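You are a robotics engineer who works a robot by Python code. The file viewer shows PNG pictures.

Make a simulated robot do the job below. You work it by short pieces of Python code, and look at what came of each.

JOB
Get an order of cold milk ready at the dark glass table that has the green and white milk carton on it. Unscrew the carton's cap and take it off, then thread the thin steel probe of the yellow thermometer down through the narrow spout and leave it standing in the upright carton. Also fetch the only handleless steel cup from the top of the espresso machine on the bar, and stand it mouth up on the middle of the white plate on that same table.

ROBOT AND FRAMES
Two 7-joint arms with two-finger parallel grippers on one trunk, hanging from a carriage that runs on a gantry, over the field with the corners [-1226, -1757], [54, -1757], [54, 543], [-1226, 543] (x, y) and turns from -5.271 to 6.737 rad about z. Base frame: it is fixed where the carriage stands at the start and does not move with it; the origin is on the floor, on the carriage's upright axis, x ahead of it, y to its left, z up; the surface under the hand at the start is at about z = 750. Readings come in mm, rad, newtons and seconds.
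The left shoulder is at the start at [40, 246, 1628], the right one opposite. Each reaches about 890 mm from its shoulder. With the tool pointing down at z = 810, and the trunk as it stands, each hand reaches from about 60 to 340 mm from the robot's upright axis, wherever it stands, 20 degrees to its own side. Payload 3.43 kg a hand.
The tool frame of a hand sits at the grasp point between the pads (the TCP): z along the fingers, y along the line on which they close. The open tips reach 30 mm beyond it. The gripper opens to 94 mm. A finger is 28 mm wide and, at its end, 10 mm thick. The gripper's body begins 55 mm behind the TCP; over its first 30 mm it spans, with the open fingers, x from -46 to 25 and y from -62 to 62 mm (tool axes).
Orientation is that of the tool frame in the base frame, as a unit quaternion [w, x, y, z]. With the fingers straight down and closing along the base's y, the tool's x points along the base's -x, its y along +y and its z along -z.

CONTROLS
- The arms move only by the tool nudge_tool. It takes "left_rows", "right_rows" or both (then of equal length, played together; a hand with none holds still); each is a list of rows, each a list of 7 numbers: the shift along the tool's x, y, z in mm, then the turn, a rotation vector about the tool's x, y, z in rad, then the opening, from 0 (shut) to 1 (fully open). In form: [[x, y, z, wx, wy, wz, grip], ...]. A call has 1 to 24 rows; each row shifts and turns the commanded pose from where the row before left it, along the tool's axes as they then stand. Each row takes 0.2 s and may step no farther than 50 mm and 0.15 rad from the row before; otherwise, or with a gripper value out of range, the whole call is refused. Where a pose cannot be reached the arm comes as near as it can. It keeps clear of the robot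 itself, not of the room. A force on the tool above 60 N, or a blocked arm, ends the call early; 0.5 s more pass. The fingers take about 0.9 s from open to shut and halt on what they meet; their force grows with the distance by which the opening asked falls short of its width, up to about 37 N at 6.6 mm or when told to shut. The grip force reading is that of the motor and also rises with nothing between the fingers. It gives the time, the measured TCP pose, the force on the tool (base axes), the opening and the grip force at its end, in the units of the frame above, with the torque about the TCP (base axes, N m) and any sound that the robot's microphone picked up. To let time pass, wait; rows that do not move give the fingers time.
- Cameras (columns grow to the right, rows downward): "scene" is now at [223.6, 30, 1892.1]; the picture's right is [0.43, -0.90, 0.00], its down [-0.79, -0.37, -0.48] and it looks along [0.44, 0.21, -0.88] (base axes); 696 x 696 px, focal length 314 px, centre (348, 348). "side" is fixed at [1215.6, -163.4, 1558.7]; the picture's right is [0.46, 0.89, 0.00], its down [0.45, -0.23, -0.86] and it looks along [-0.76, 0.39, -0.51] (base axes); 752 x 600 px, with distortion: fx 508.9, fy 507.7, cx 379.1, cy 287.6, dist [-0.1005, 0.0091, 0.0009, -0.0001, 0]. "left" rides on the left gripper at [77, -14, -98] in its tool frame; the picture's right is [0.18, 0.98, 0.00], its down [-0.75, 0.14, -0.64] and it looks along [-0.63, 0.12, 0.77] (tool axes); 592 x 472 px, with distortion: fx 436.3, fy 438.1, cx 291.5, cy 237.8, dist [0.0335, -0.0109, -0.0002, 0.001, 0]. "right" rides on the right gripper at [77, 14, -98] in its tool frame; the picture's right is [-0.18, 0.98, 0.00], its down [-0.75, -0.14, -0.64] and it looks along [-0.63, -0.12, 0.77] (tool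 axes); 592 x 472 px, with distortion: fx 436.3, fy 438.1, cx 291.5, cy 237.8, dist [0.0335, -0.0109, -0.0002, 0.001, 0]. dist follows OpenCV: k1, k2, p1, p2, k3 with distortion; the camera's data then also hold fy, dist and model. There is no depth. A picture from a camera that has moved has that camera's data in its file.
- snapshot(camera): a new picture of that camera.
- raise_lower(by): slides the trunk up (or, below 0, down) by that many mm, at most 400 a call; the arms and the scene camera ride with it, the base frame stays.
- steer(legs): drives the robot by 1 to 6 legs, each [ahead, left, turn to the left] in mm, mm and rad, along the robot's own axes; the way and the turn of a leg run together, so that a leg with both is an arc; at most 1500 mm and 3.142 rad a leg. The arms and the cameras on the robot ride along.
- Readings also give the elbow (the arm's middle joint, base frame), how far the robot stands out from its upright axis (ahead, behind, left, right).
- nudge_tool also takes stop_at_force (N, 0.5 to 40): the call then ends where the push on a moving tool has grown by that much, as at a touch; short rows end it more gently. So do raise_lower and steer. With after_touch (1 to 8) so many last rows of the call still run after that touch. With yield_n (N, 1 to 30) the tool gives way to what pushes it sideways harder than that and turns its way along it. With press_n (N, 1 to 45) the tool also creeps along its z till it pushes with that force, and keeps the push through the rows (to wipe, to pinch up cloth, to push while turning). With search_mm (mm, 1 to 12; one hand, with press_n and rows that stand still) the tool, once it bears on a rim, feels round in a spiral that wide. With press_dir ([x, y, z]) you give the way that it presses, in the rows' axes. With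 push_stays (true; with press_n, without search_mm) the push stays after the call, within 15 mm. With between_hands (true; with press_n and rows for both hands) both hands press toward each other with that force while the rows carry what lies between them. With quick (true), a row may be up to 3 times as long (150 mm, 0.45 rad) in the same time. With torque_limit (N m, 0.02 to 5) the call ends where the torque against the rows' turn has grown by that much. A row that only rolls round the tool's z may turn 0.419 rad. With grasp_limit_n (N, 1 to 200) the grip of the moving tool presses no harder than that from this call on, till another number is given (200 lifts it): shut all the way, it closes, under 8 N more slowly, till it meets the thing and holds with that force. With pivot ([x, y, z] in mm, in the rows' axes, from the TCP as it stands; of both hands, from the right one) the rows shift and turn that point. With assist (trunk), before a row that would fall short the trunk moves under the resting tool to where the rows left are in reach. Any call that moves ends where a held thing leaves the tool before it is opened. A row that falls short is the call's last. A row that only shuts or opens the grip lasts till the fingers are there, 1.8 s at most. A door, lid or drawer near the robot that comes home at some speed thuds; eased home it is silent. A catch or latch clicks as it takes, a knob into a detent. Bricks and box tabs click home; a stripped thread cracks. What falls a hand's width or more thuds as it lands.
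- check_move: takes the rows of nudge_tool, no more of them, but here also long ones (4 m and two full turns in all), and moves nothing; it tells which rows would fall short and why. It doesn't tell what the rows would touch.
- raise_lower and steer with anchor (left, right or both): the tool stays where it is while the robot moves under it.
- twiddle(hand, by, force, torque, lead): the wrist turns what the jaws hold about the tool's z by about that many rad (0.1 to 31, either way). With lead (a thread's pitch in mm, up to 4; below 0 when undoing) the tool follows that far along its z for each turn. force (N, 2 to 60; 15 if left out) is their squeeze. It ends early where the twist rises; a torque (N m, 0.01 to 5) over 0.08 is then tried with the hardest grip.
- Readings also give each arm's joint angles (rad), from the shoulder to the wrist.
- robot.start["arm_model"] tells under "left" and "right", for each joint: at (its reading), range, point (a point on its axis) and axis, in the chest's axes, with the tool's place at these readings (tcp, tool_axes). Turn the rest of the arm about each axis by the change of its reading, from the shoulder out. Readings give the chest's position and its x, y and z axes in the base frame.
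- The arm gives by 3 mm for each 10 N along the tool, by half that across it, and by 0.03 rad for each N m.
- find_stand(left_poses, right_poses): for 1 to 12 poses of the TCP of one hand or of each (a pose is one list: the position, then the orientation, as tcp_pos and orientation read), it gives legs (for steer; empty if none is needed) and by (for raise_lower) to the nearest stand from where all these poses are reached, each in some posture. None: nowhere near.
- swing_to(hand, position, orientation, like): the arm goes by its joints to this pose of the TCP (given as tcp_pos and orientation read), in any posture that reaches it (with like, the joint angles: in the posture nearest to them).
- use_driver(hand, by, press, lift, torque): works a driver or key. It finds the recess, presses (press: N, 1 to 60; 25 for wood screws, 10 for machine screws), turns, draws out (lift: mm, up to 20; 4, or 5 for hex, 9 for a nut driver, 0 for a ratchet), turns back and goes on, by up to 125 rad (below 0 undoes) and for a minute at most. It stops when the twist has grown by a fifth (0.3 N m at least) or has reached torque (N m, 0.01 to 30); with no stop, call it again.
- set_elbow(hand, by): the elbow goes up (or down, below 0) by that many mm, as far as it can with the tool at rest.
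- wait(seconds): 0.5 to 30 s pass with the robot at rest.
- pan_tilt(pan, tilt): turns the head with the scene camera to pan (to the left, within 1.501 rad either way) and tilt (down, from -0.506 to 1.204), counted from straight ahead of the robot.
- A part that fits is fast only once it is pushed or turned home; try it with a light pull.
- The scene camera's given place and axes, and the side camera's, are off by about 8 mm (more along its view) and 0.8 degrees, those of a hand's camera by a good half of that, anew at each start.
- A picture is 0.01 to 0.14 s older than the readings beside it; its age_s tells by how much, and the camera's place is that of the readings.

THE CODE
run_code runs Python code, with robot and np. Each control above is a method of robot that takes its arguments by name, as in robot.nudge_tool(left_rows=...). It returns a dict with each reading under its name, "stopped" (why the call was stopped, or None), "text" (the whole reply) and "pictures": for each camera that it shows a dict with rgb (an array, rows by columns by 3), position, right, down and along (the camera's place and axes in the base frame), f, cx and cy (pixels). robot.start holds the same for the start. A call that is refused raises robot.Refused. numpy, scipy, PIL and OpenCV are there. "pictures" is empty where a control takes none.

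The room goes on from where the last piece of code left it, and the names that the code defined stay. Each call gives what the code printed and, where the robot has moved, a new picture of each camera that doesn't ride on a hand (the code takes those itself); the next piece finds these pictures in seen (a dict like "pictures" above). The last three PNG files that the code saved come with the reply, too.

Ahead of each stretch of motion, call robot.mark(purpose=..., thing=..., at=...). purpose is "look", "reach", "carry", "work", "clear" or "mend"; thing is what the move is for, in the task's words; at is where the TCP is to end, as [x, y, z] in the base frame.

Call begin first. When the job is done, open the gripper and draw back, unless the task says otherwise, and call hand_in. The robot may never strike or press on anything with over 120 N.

Request:
begin()

```text
The code runs in /workdir/runs/start0.
clock: 0.0
left_tcp_pos: [438.6, 461.0, 1208.4]
left_orientation: [0.0, 0.0, 1.0, 0.0]
left_wrist_force: [-0.2, 0.7, 0.2]
left_torque: [0.0, -0.01, -0.01]
left_grip_width: 93.9
left_grip_force: 0.1
left_joint angles: [0.157, 0.302, 0.183, 1.658, 0.735, -1.97, -0.93]
left_elbow: [121.0, 353.5, 1313.9]
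right_tcp_pos: [550.4, -83.8, 1174.0]
right_orientation: [0.0, 0.0, 1.0, 0.0]
right_wrist_force: [0.0, 0.5, 0.1]
right_torque: [-0.02, 0.0, -0.04]
right_grip_width: 94.2
right_grip_force: 0.1
right_joint angles: [0.428, -0.126, -0.307, 1.29, 0.105, -1.737, 0.227]
right_elbow: [207.4, -191.6, 1334.3]
trunk travel left (down, up): [-781.0, 0.0]
robot x, y, heading: [-0.8, 2.8, -0.003]
stands out: [596.0, 94.0, 524.0, 310.0]
chest position: [0.2, 0.1, 1627.7]
chest axes: [[1.0, 0.0, 0.0], [0.0, 1.0, 0.0], [0.0, 0.0, 1.0]]
head pan, tilt: [0.44, 1.068]
at 0 s; pictures: scene, side
```

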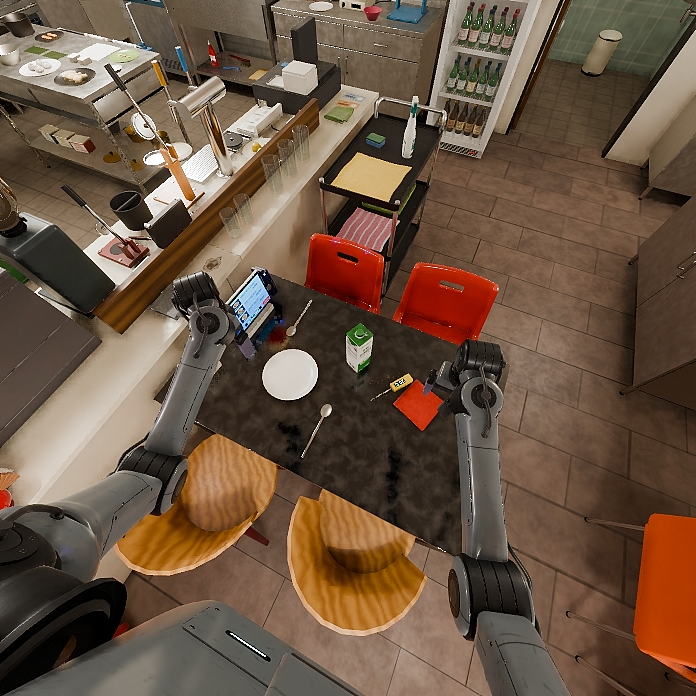

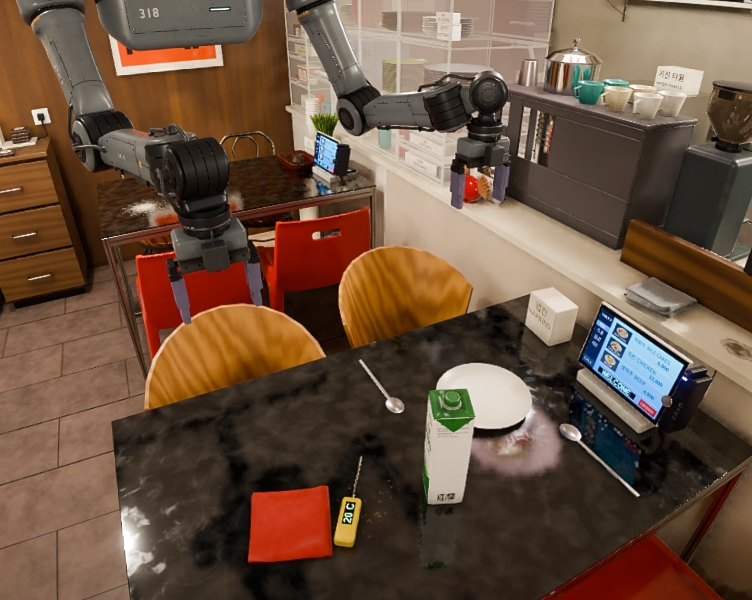

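```python
import cv2, json
from PIL import Image
print(robot.start.keys())
for k,v in robot.start['pictures'].items():
    print(k,{a:(b if a!='rgb' else b.shape) for a,b in v.items()})
print(robot.start['arm_model'])
P0=robot.start['pictures']
def save(img,name,scale=1,box=None):
    im=Image.fromarray(np.asarray(img).astype(np.uint8))
    if box: im=im.crop(box)
    if scale!=1: im=im.resize((int(im.width*scale),int(im.height*scale)),Image.LANCZOS)
    im.save(name)
save(P0['side']['rgb'],'a.png',4,(300,340,560,570))
save(P0['scene']['rgb'],'b.png',4,(230,270,480,480))
save(P0['side']['rgb'],'c.png',4,(470,20,730,260))
```

```text
dict_keys(['stopped', 'text', 'clock', 'left_tcp_pos', 'left_orientation', 'left_wrist_force', 'left_torque', 'left_grip_width', 'left_grip_force', 'left_joint angles', 'left_elbow', 'right_tcp_pos', 'right_orientation', 'right_wrist_force', 'right_torque', 'right_grip_width', 'right_grip_force', 'right_joint angles', 'right_elbow', 'trunk travel left (down, up)', 'robot x, y, heading', 'stands out', 'chest position', 'chest axes', 'head pan, tilt', 'pictures', 'arm_model'])
scene {'position': array([ 223.6,   30. , 1892.1]), 'right': array([ 0.4258, -0.9048,  0.    ]), 'down': array([-0.7926, -0.373 , -0.4824]), 'along': array([ 0.4365,  0.2054, -0.8759]), 'f': 314.4, 'cx': 348.0, 'cy': 348.0, 'age_s': 0.04, 'rgb': (696, 696, 3)}
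right {'position': array([ 472.5,  -69.3, 1271.3]), 'right': array([1.847e-01, 9.828e-01, 4.000e-04]), 'down': array([ 0.7544, -0.1421,  0.6409]), 'along': array([ 0.6299, -0.1181, -0.7676]), 'f': 436.3, 'cx': 291.5, 'cy': 237.8, 'fy': 438.1, 'dist': array([ 0.0335, -0.0109, -0.0002,  0.001 ,  0.    ]), 'model': 'radial', 'age_s': 0.044, 'rgb': (472, 592, 3)}
left {'position': array([ 361.5,  446.6, 1307.2]), 'right': array([-1.827e-01,  9.832e-01, -6.000e-04]), 'down': array([0.7526, 0.1403, 0.6433]), 'along': array([ 0.6326,  0.1171, -0.7656]), 'f': 436.3, 'cx': 291.5, 'cy': 237.8, 'fy': 438.1, 'dist': array([ 0.0335, -0.0109, -0.0002,  0.001 ,  0.    ]), 'model': 'radial', 'age_s': 0.023, 'rgb': (472, 592, 3)}
side {'position': array([1215.6, -163.4, 1558.7]), 'right': array([0.4589, 0.8885, 0.    ]), 'down': array([ 0.4539, -0.2345, -0.8597]), 'along': array([-0.7638,  0.3945, -0.5109]), 'f': 508.9, 'cx': 379.1, 'cy': 287.6, 'fy': 507.7, 'dist': array([-1.005e-01,  9.100e-03,  9.000e-04, -1.000e-04,  0.000e+00]), 'model': 'radial', 'age_s': 0.044, 'rgb': (600, 752, 3)}
{'left': {'at': [0.15673, 0.30229, 0.18343, 1.65771, 0.73531, -1.96978, -0.93078], 'range': [[-1.15192, 2.96706], [-0.40143, 2.56563], [-2.56563, 2.56563], [0.03491, 2.51327], [-1.46608, 1.46608], [-2.00713, 2.00713], [-3.00197, 3.00197]], 'point': [[40.0, 173.2, 0.0], [40.0, 246.2, 0.0], [55.1, 276.4, -95.8], [120.6, 352.5, -313.0], [395.6, 404.0, -260.2], [438.6, 461.8, -229.8], [438.6, 461.8, -284.8]], 'axis': [[0.0, -1.0, 0.0], [0.9877, 0.0, 0.1561], [-0.149, -0.2977, 0.943], [0.2258, -0.9387, -0.2606], [-0.2321, -0.3117, 0.9214], [0.8022, -0.5971, 0.0001], [-0.0001, 0.0, 1.0]], 'slides': [False, False, False, False, False, False, False], 'tcp': [438.7, 461.8, -419.8], 'tool_axes': [[-1.0, -0.0001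, -0.0001], [-0.0001, 1.0, 0.0], [0.0001, 0.0, -1.0]]}, 'right': {'at': [0.42813, -0.12531, -0.30753, 1.29067, 0.10489, -1.73625, 0.22742], 'range': [[-1.15192, 2.96706], [-0.40143, 2.56563], [-2.56563, 2.56563], [0.03491, 2.51327], [-1.46608, 1.46608], [-2.00713, 2.00713], [-3.00197, 3.00197]], 'point': [[40.0, -173.2, 0.0], [40.0, -246.2, 0.0], [81.9, -233.5, -91.7], [206.2, -194.4, -292.3], [475.0, -101.8, -276.9], [550.1, -84.5, -264.0], [550.1, -84.5, -319.0]], 'axis': [[0.0, -1.0, 0.0], [-0.9098, 0.0, -0.4151], [0.4118, 0.125, -0.9026], [0.3248, -0.9456, 0.0172], [0.1603, 0.0371, -0.9864], [0.2254, -0.9743, 0.0], [-0.0001, 0.0, -1.0]], 'slides': [False, False, False, False, False, False, False], 'tcp': [550.1, -84.5, -454.0], 'tool_axes': [[-1.0, 0.0, 0.0001], [0.0, 1.0, 0.0], [-0.0001, 0.0, -1.0]]}}
at 0 s; pictures: a.png, b.png, c.png
```

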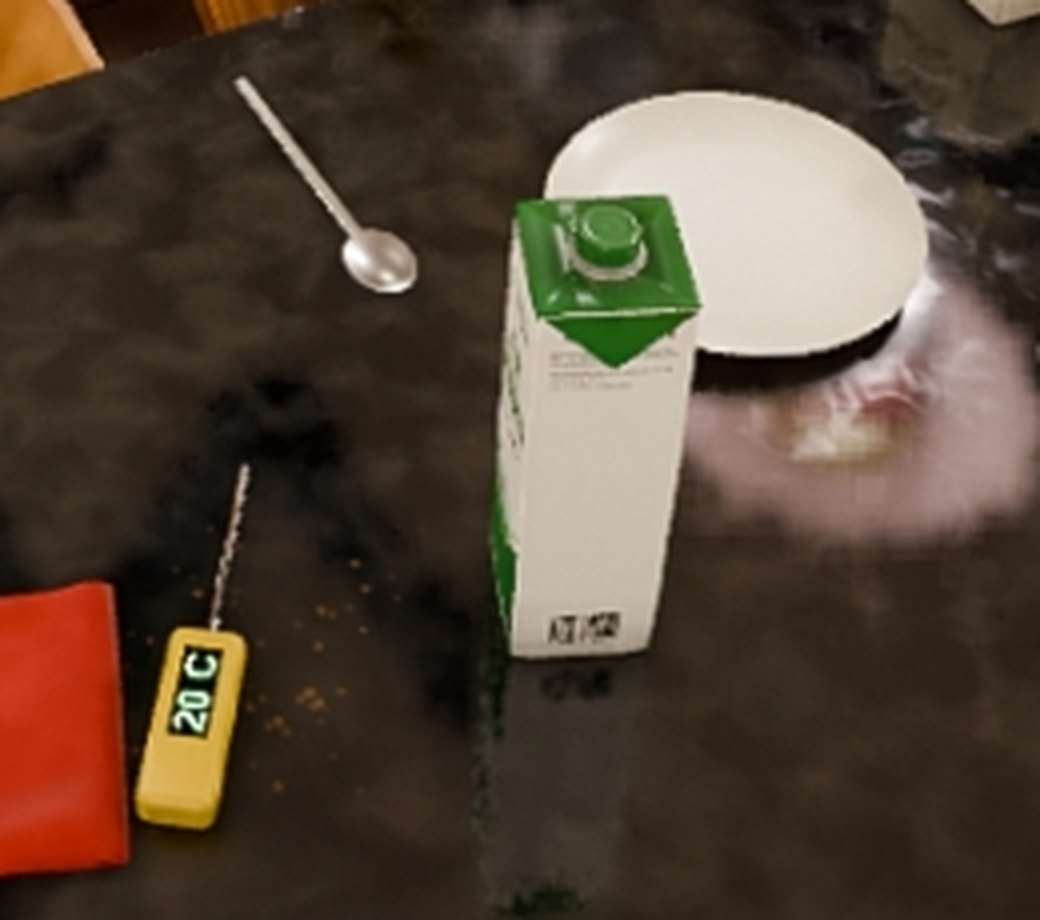

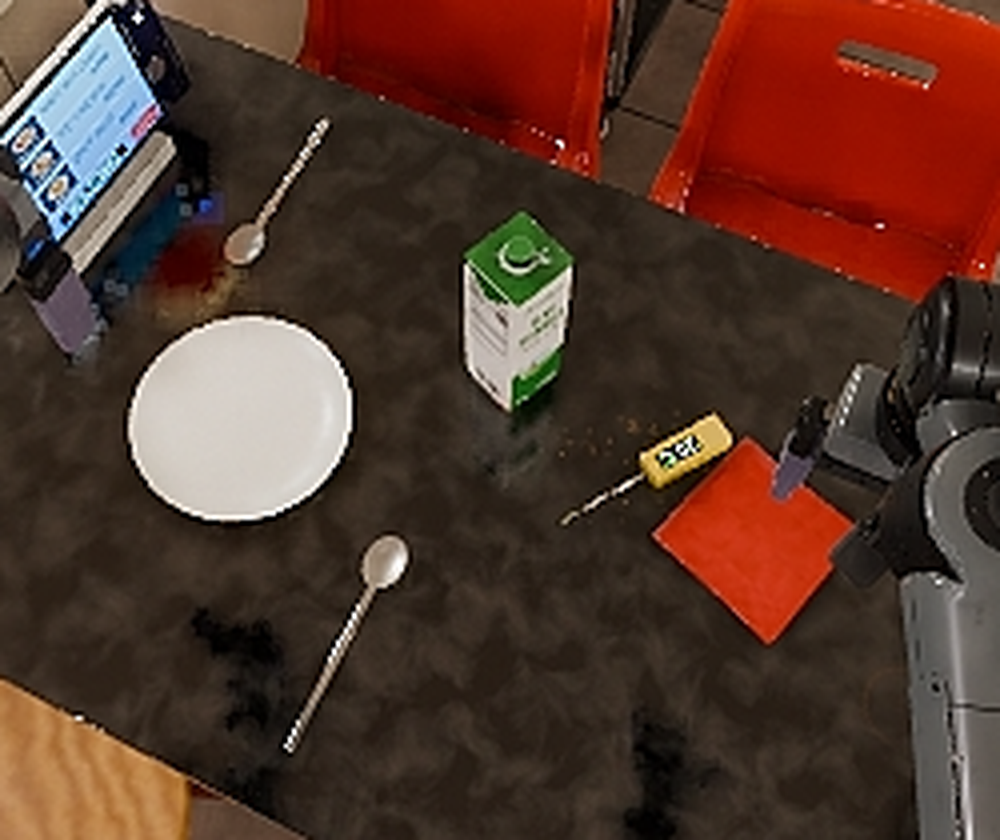

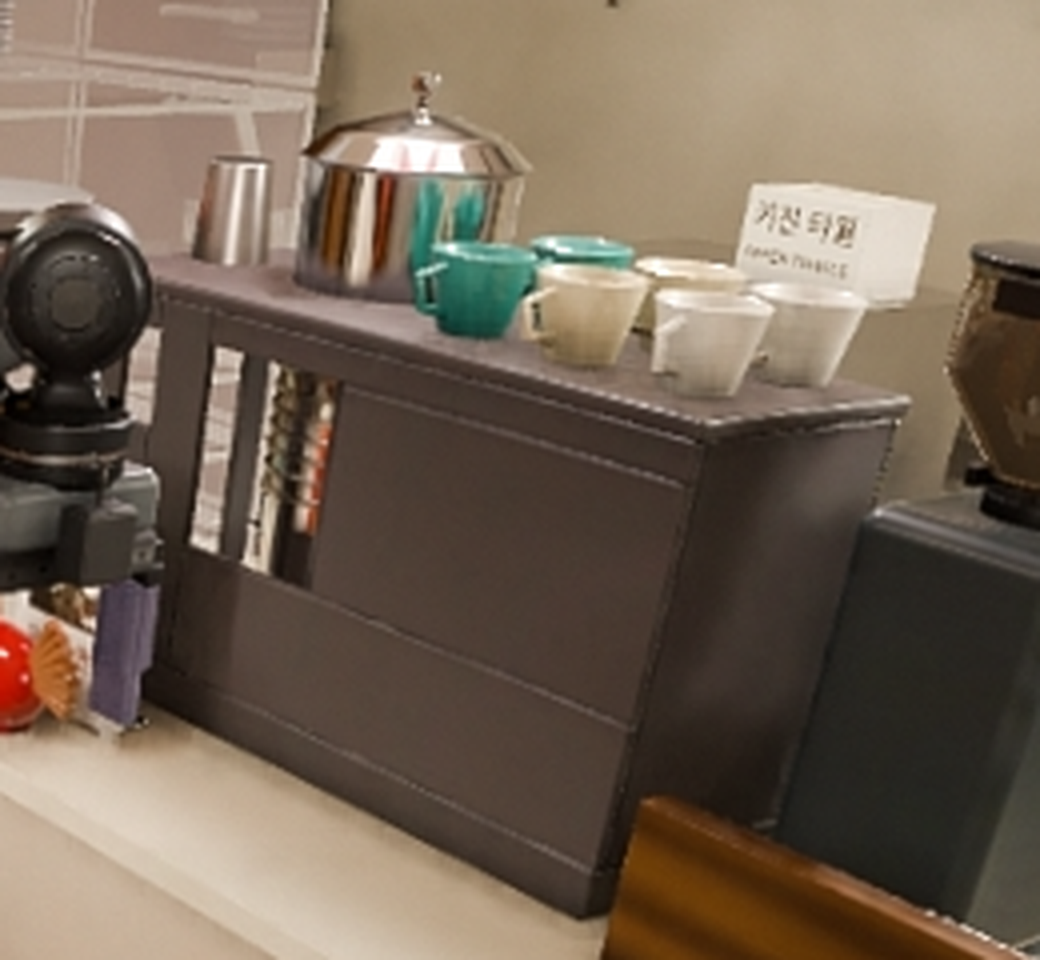

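```python
from scipy.spatial.transform import Rotation as Rot
np.set_printoptions(precision=3,suppress=True,linewidth=150)
def Kof(c): return np.array([[c['f'],0,c['cx']],[0,c.get('fy',c['f']),c['cy']],[0,0,1.]])
def Dof(c): return np.array(c.get('dist',np.zeros(5)),float)
def Rof(c): return np.array([c['right'],c['down'],c['along']],float)
def ray(c,uv):
    p=cv2.undistortPoints(np.array([[uv]],float),Kof(c),Dof(c))[0,0]
    d=Rof(c).T@np.array([p[0],p[1],1.]); return np.array(c['position'],float),d/np.linalg.norm(d)
def onz(c,uv,z):
    o,d=ray(c,uv); return o+d*(z-o[2])/d[2]
def proj(c,P):
    P=np.atleast_2d(np.array(P,float)); Q=(P-np.array(c['position']))@Rof(c).T
    uv,_=cv2.projectPoints(Q,np.zeros(3),np.zeros(3),Kof(c),Dof(c)); return uv[:,0,:].squeeze()
def tri(*obs):
    A=np.zeros((3,3));b=np.zeros(3);rs=[]
    for c,uv in obs:
        o,d=ray(c,uv);M=np.eye(3)-np.outer(d,d);A+=M;b+=M@o;rs.append((o,M))
    p=np.linalg.solve(A,b); return p,[round(float(np.linalg.norm(M@(p-o))),1) for o,M in rs]
save(P0['left']['rgb'],'a.png',2); save(P0['right']['rgb'],'b.png',2)
S,C=P0['side'],P0['scene']
sd=lambda x,y:(300+x/4-.5,340+y/4-.5)
sc=lambda x,y:(230+x/4-.5,270+y/4-.5)
print('cap',tri((S,sd(608,222)),(C,sc(518,250))))
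print('tip',tri((S,sd(246,466)),(C,sc(562,522))))
print('probe root',tri((S,sd(215,630)),(C,sc(645,474))))
print('spoon end',tri((S,sd(240,80)),(C,sc(289,749))))
print('spoon bowl',tri((S,sd(380,260)),(C,sc(386,561))))
print('plate',tri((S,sd(737,222)),(C,sc(241,418))))
```

```text
cap (array([ 733.388,  223.617, 1002.782]), [7.9, 7.9])
tip (array([609.503, 117.057, 786.922]), [6.1, 6.1])
probe root (array([686.553,  65.051, 785.437]), [6.4, 6.4])
spoon end (array([328.62 , 247.833, 775.915]), [6.5, 6.5])
spoon bowl (array([508.82 , 246.829, 780.51 ]), [7.1, 7.1])
plate (array([574.767, 437.587, 781.103]), [7.4, 7.4])
at 0 s; pictures: a.png, b.png
```

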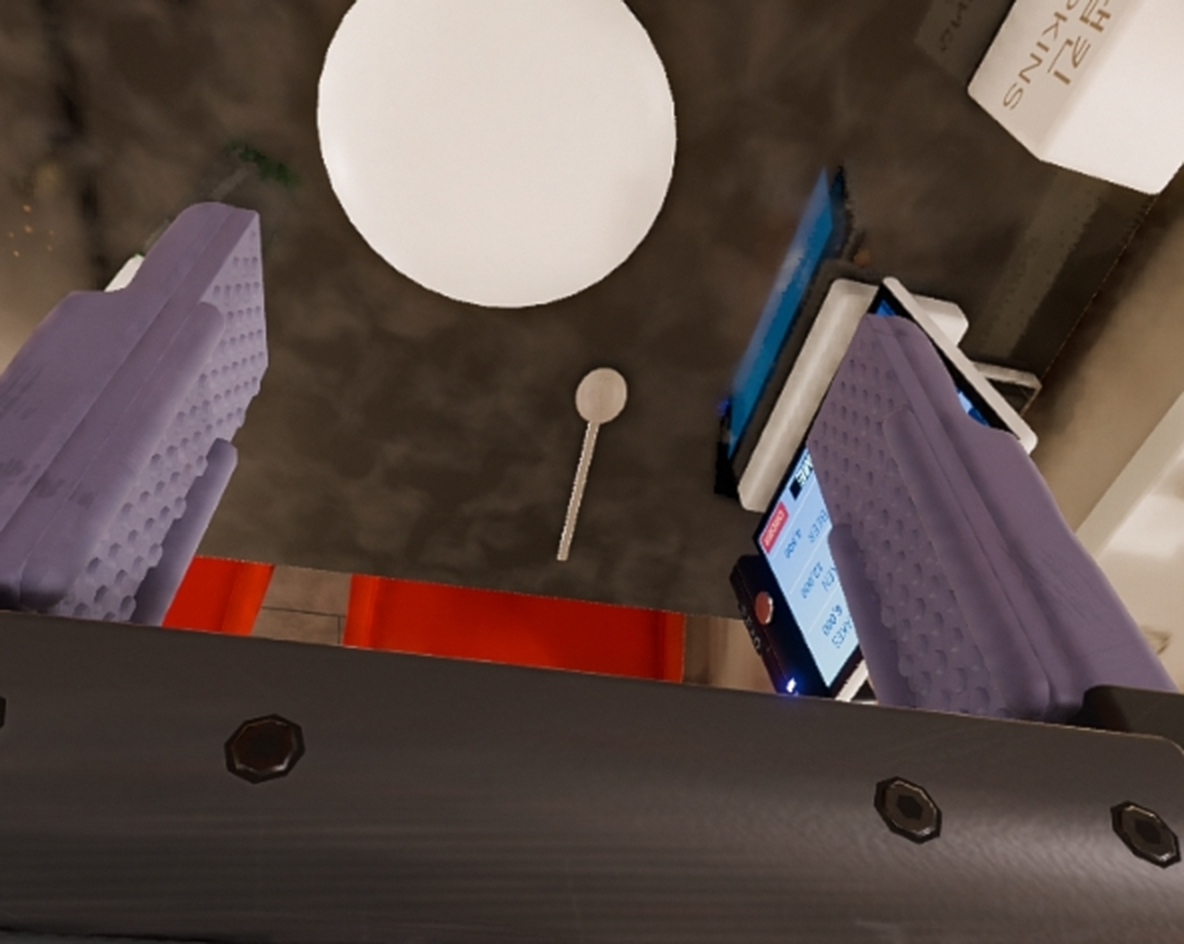

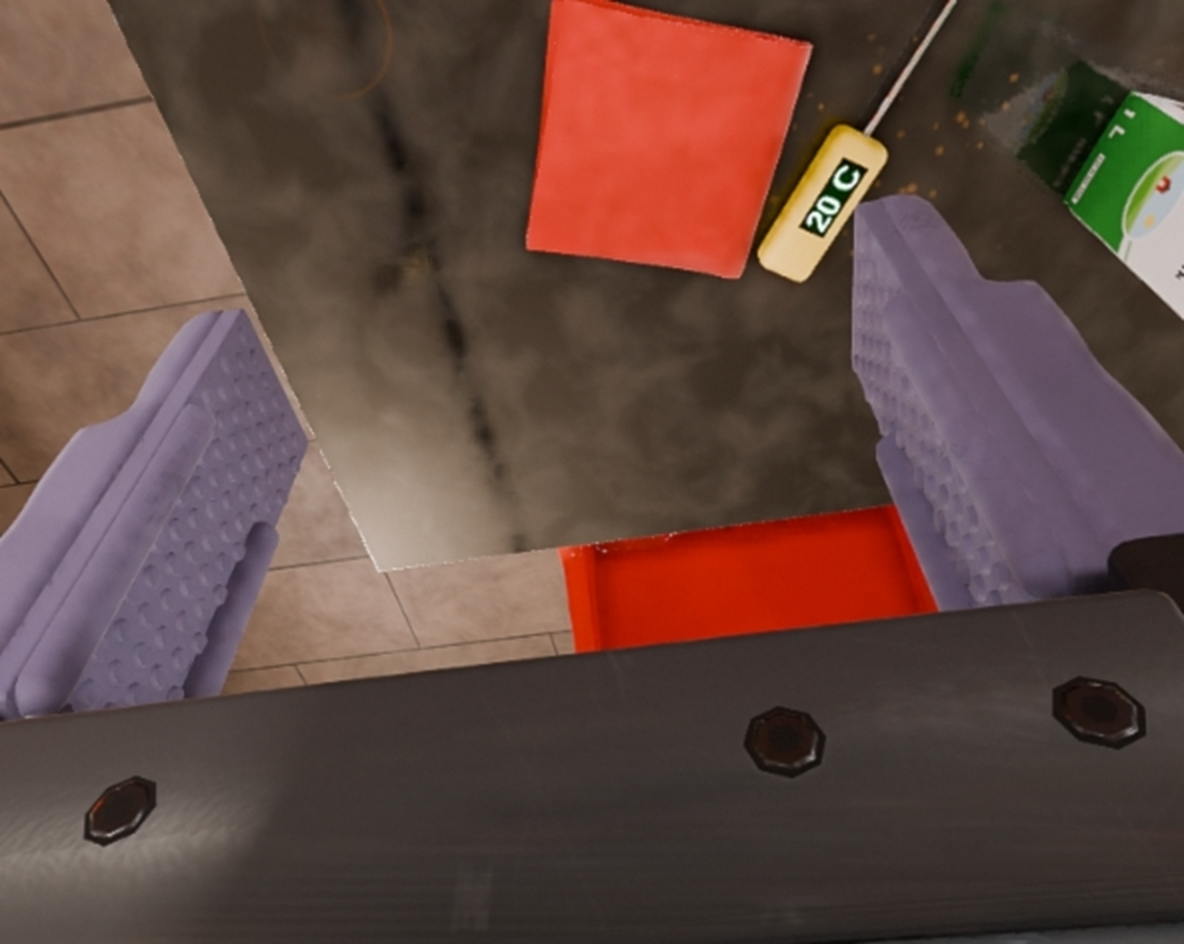

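```python
def snap(cam,n=1):
    rs=[robot.snapshot(camera=cam) for i in range(n)]
    c=dict(rs[-1]['pictures'][cam]); c['rgb']=np.mean([r['pictures'][cam]['rgb'].astype(float) for r in rs],0).round().astype(np.uint8)
    c['r']={k:v for k,v in rs[-1].items() if k!='pictures'}; c['name']=cam
    return c
from PIL import ImageDraw
def zoom(c,box,scale,name,marks=(),grid=20,gamma=1):
    a=np.asarray(c['rgb'] if isinstance(c,dict) else c).astype(float)
    a=(255*(a/255)**gamma).astype(np.uint8)
    im=Image.fromarray(a).crop(box); im=im.resize((int(im.width*scale),int(im.height*scale)),Image.BICUBIC)
    d=ImageDraw.Draw(im)
    if grid:
        for x in range((box[0]//grid+1)*grid,box[2],grid):
            X=(x-box[0]+.5)*scale; d.line([X,0,X,8],fill=(0,255,255)); d.text((X+2,8),str(x),fill=(0,255,255))
            for y in range((box[1]//grid+1)*grid,box[3],grid):
                Y=(y-box[1]+.5)*scale; d.line([X-2,Y,X+2,Y],fill=(0,255,255)); d.line([X,Y-2,X,Y+2],fill=(0,255,255))
        for y in range((box[1]//grid+1)*grid,box[3],grid):
            Y=(y-box[1]+.5)*scale; d.line([0,Y,8,Y],fill=(0,255,255)); d.text((10,Y-5),str(y),fill=(0,255,255))
    for m in marks:
        X=(m[0]-box[0]+.5)*scale;Y=(m[1]-box[1]+.5)*scale; d.ellipse([X-2,Y-2,X+2,Y+2],outline=(255,0,255))
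    im.save(name)
S=snap('side',4);C=snap('scene',4);L0=snap('left',2);R0=snap('right',2)
print(S['r']['text'])
print(C['position'],L0['position'],R0['position'])
zoom(S,(230,440,390,580),7,'a.png'); zoom(C,(330,310,460,440),8,'b.png'); zoom(R0,(250,0,592,170),4,'c.png')
```

```text
taken
[ 223.6   30.  1892.1] [ 361.5  446.6 1307.2] [ 472.5  -69.3 1271.3]
at 0 s; pictures: a.png, b.png, c.png
```

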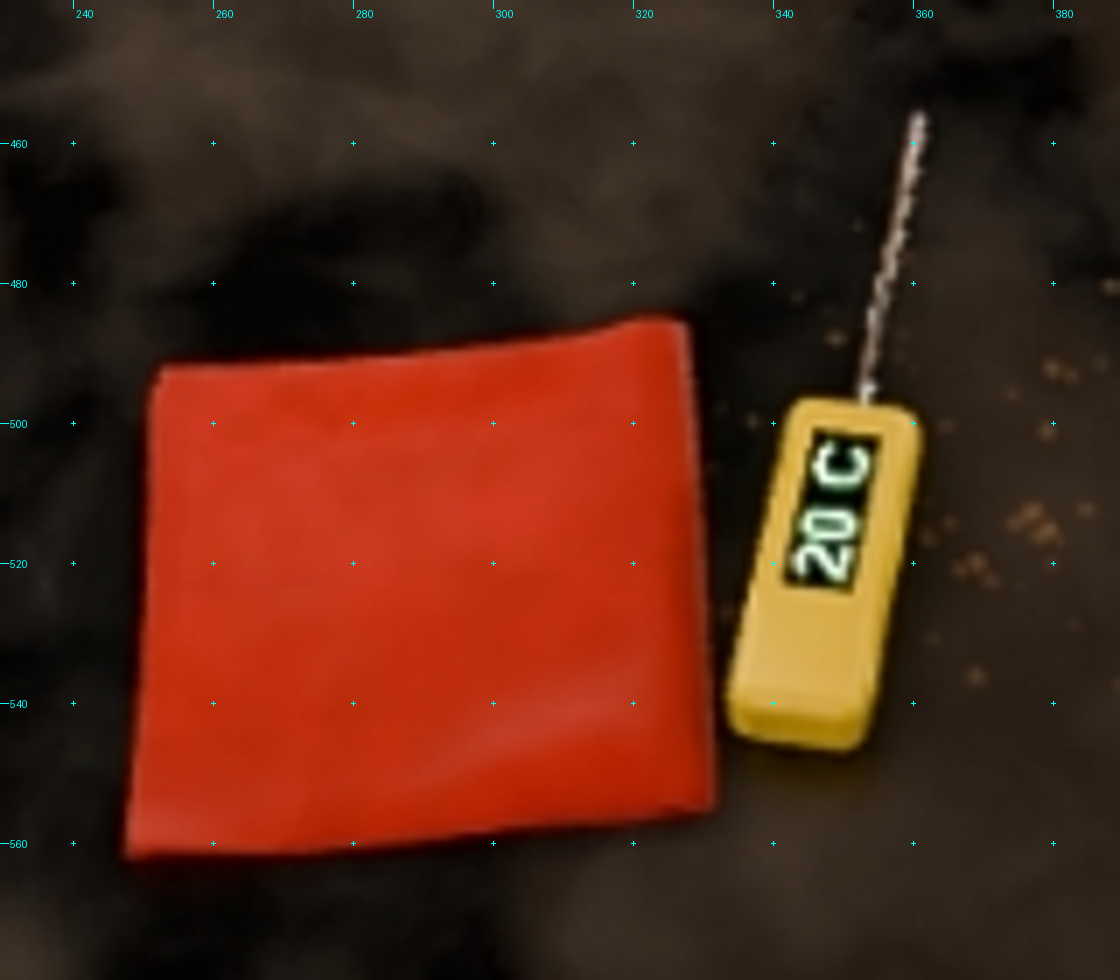

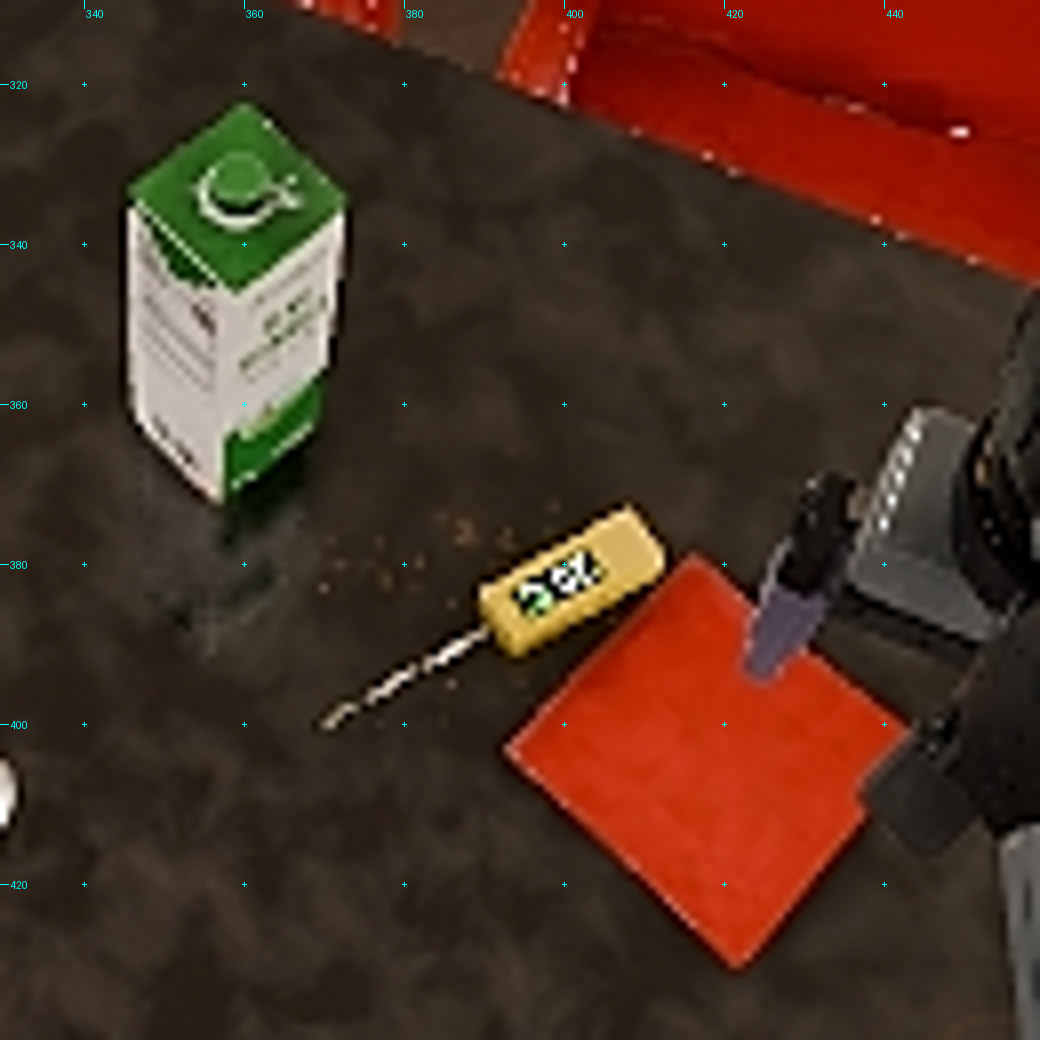

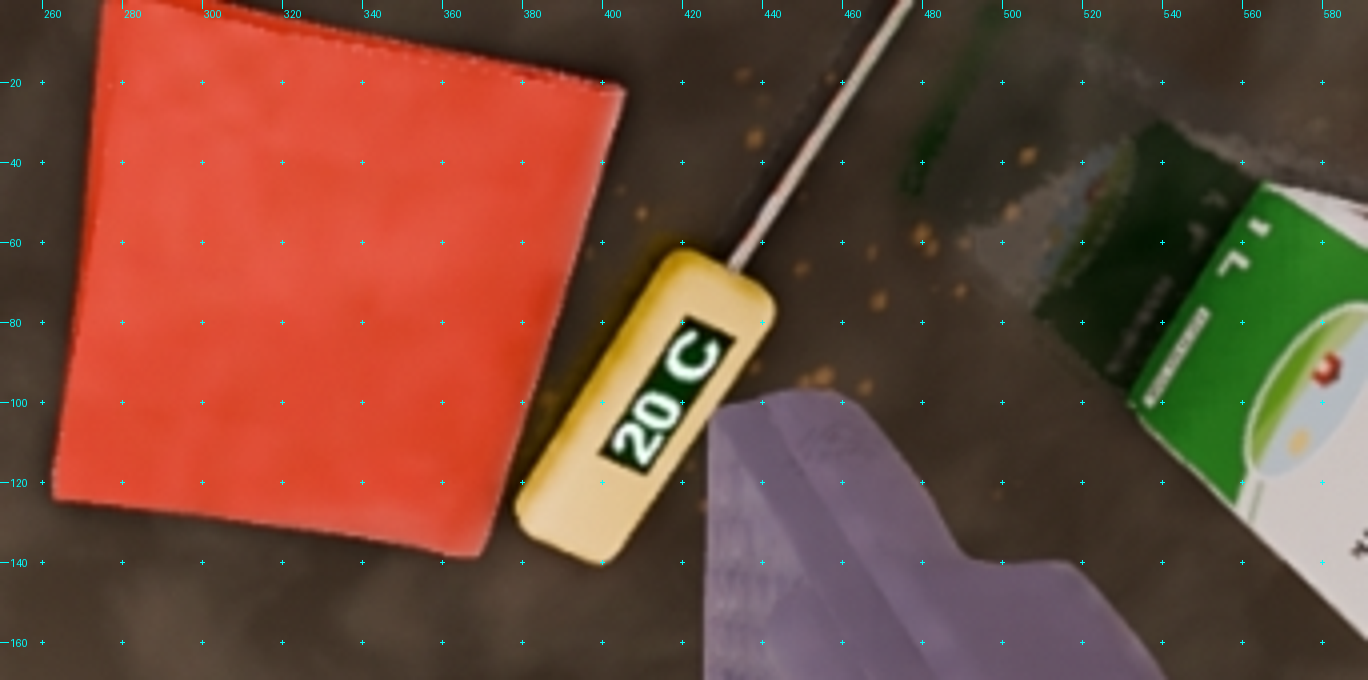

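```python
zoom(S,(410,270,752,520),4,'a.png'); zoom(C,(190,250,350,470),5,'b.png'); zoom(L0,(140,0,592,360),3,'c.png')
```

```text
at 0 s; pictures: a.png, b.png, c.png
```

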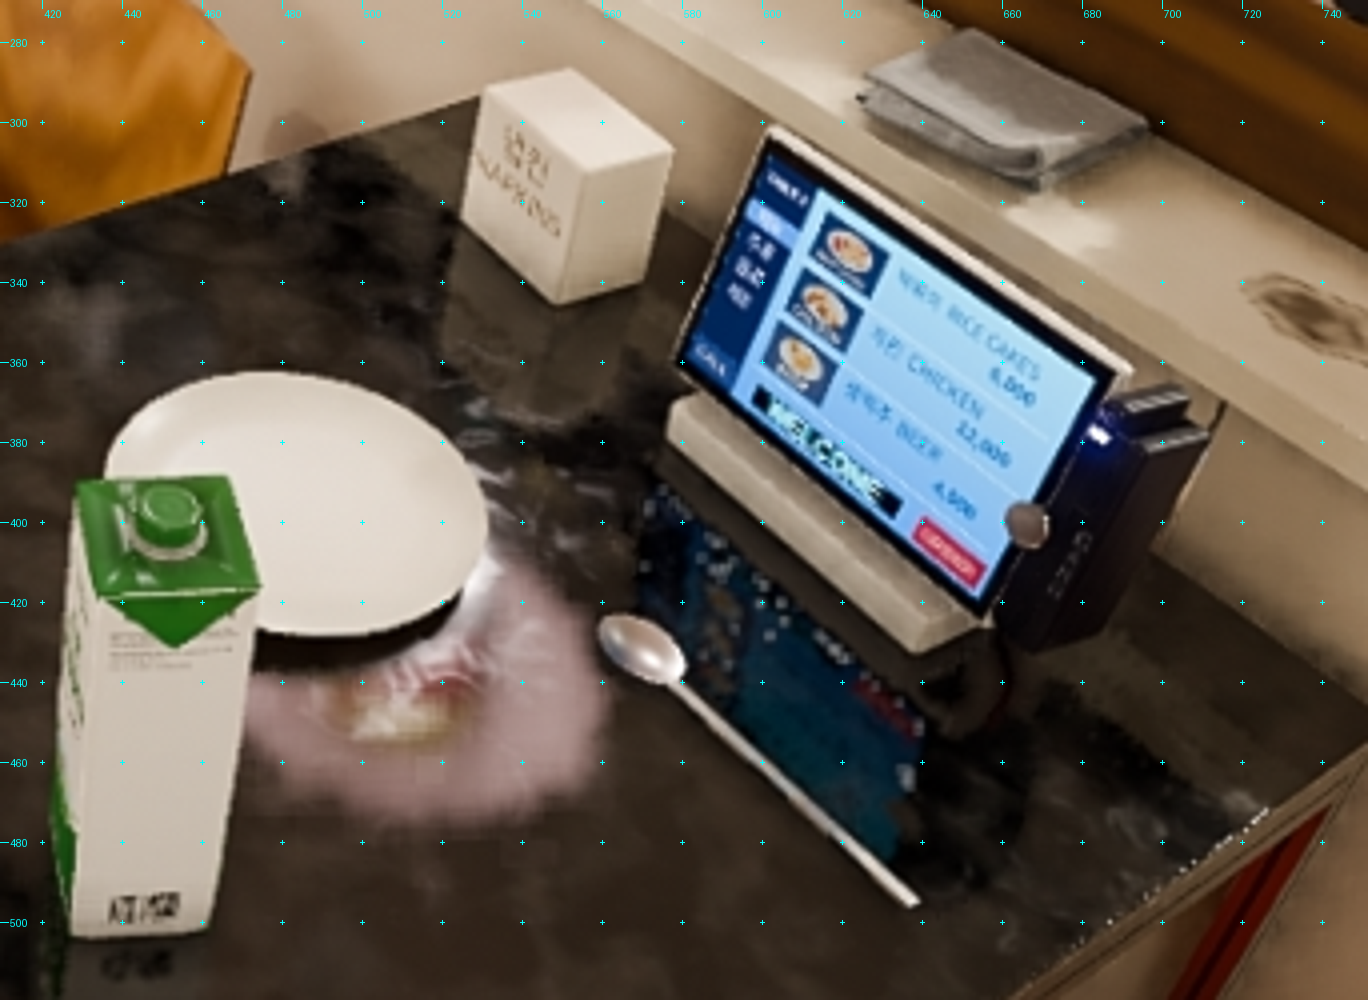

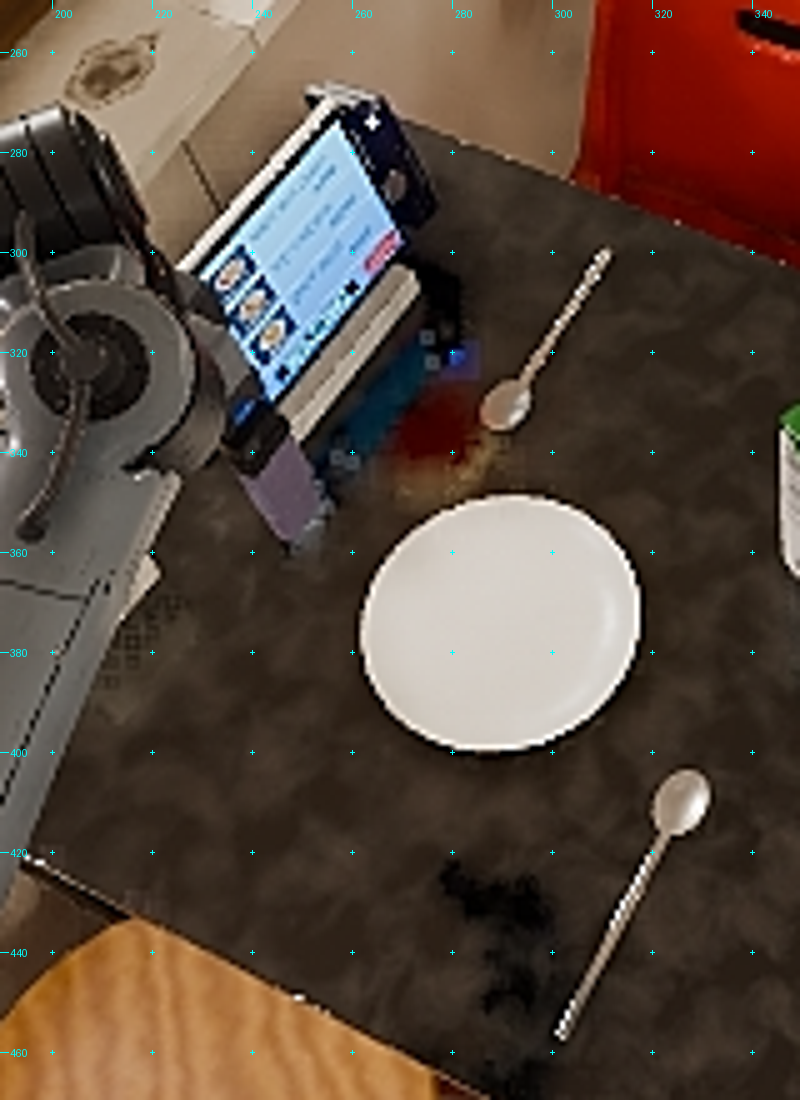

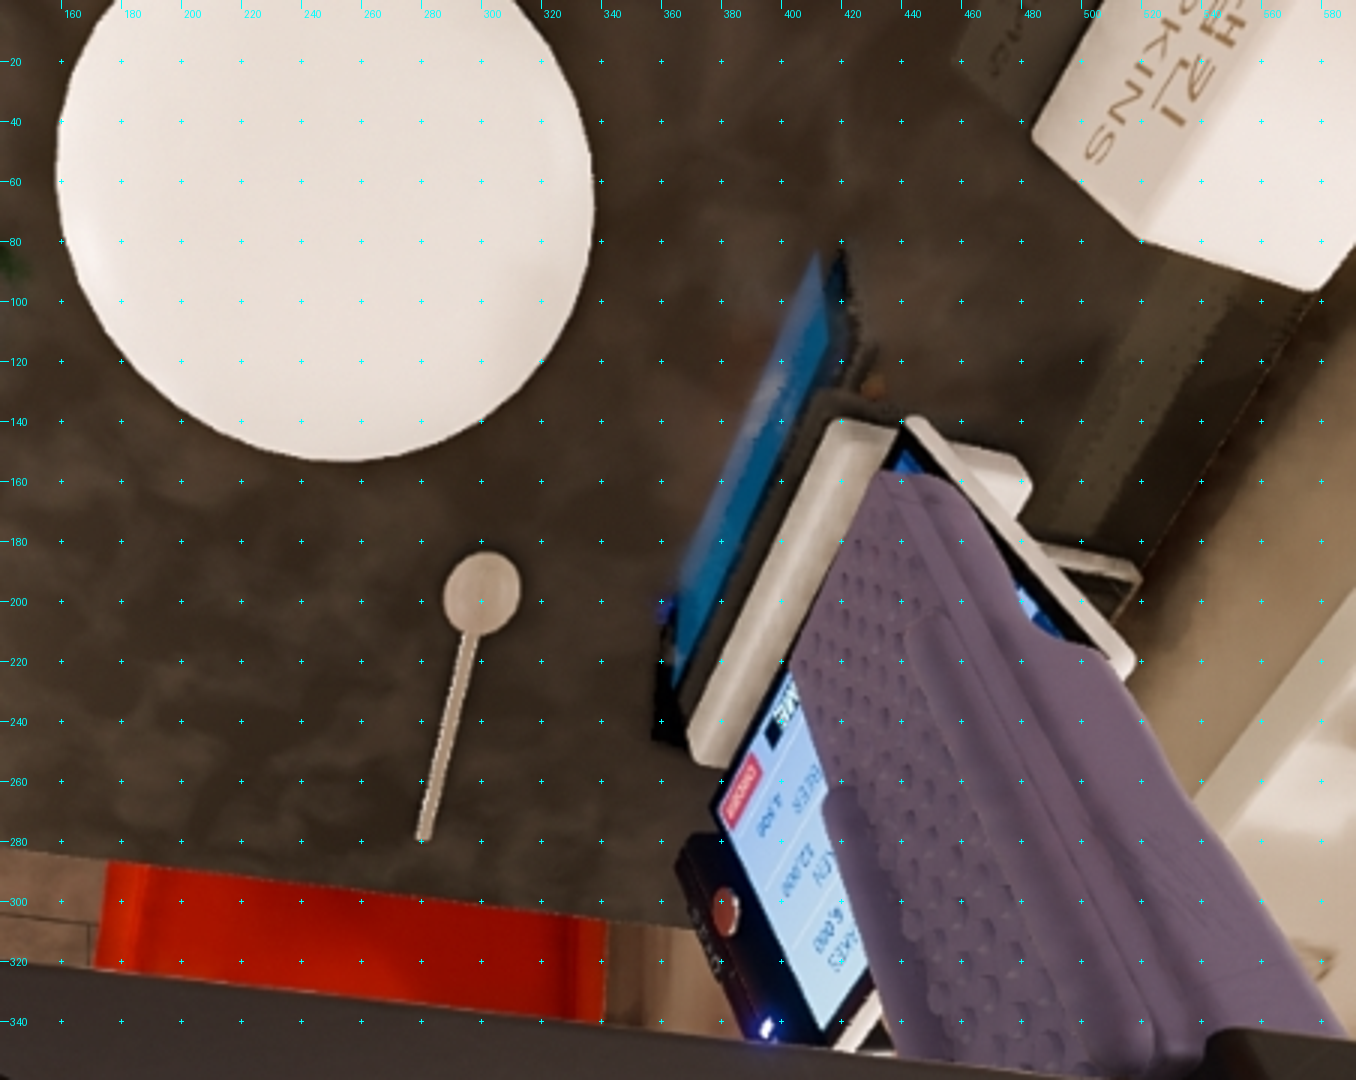

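```python
def q2R(q): return Rot.from_quat([q[1],q[2],q[3],q[0]]).as_matrix()
def R2q(R):
    q=Rot.from_matrix(R).as_quat(); return [float(q[3]),float(q[0]),float(q[1]),float(q[2])]
st=robot.start
def tips(r,h):
    p=np.array(r[h+'_tcp_pos']);R=q2R(r[h+'_orientation']);w=r[h+'_grip_width']/2
    return np.array([p+R@np.array([0,s*(w+t),30]) for s in(-1,1) for t in (0,10)])
zoom(S,(150,220,280,340),8,'a.png',proj(S,tips(st,'right')),gamma=.7); zoom(S,(430,120,530,220),8,'b.png',proj(S,tips(st,'left')),gamma=.7)
zoom(S,(410,370,490,520),7,'c.png',gamma=.8,grid=10)
print(proj(S,tips(st,'right')),proj(S,tips(st,'left')),proj(C,tips(st,'right')),proj(C,tips(st,'left')))
print(proj(R0,tips(st,'right')),proj(L0,tips(st,'left')))
```

```text
[[189.897 319.738]
 [182.977 321.489]
 [252.533 303.927]
 [258.909 302.322]] [[457.11  207.482]
 [452.991 208.314]
 [494.099 200.048]
 [497.864 199.296]] [[465.041 414.541]
 [469.086 416.257]
 [427.983 398.812]
 [424.156 397.188]] [[247.145 360.07 ]
 [250.46  361.574]
 [216.837 346.309]
 [213.693 344.882]]
[[160.351 197.688]
 [133.504 201.973]
 [433.869 153.205]
 [465.805 147.917]] [[151.169 147.716]
 [119.532 142.492]
 [422.776 191.626]
 [449.663 195.878]]
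at 0 s; pictures: a.png, b.png, c.png
```

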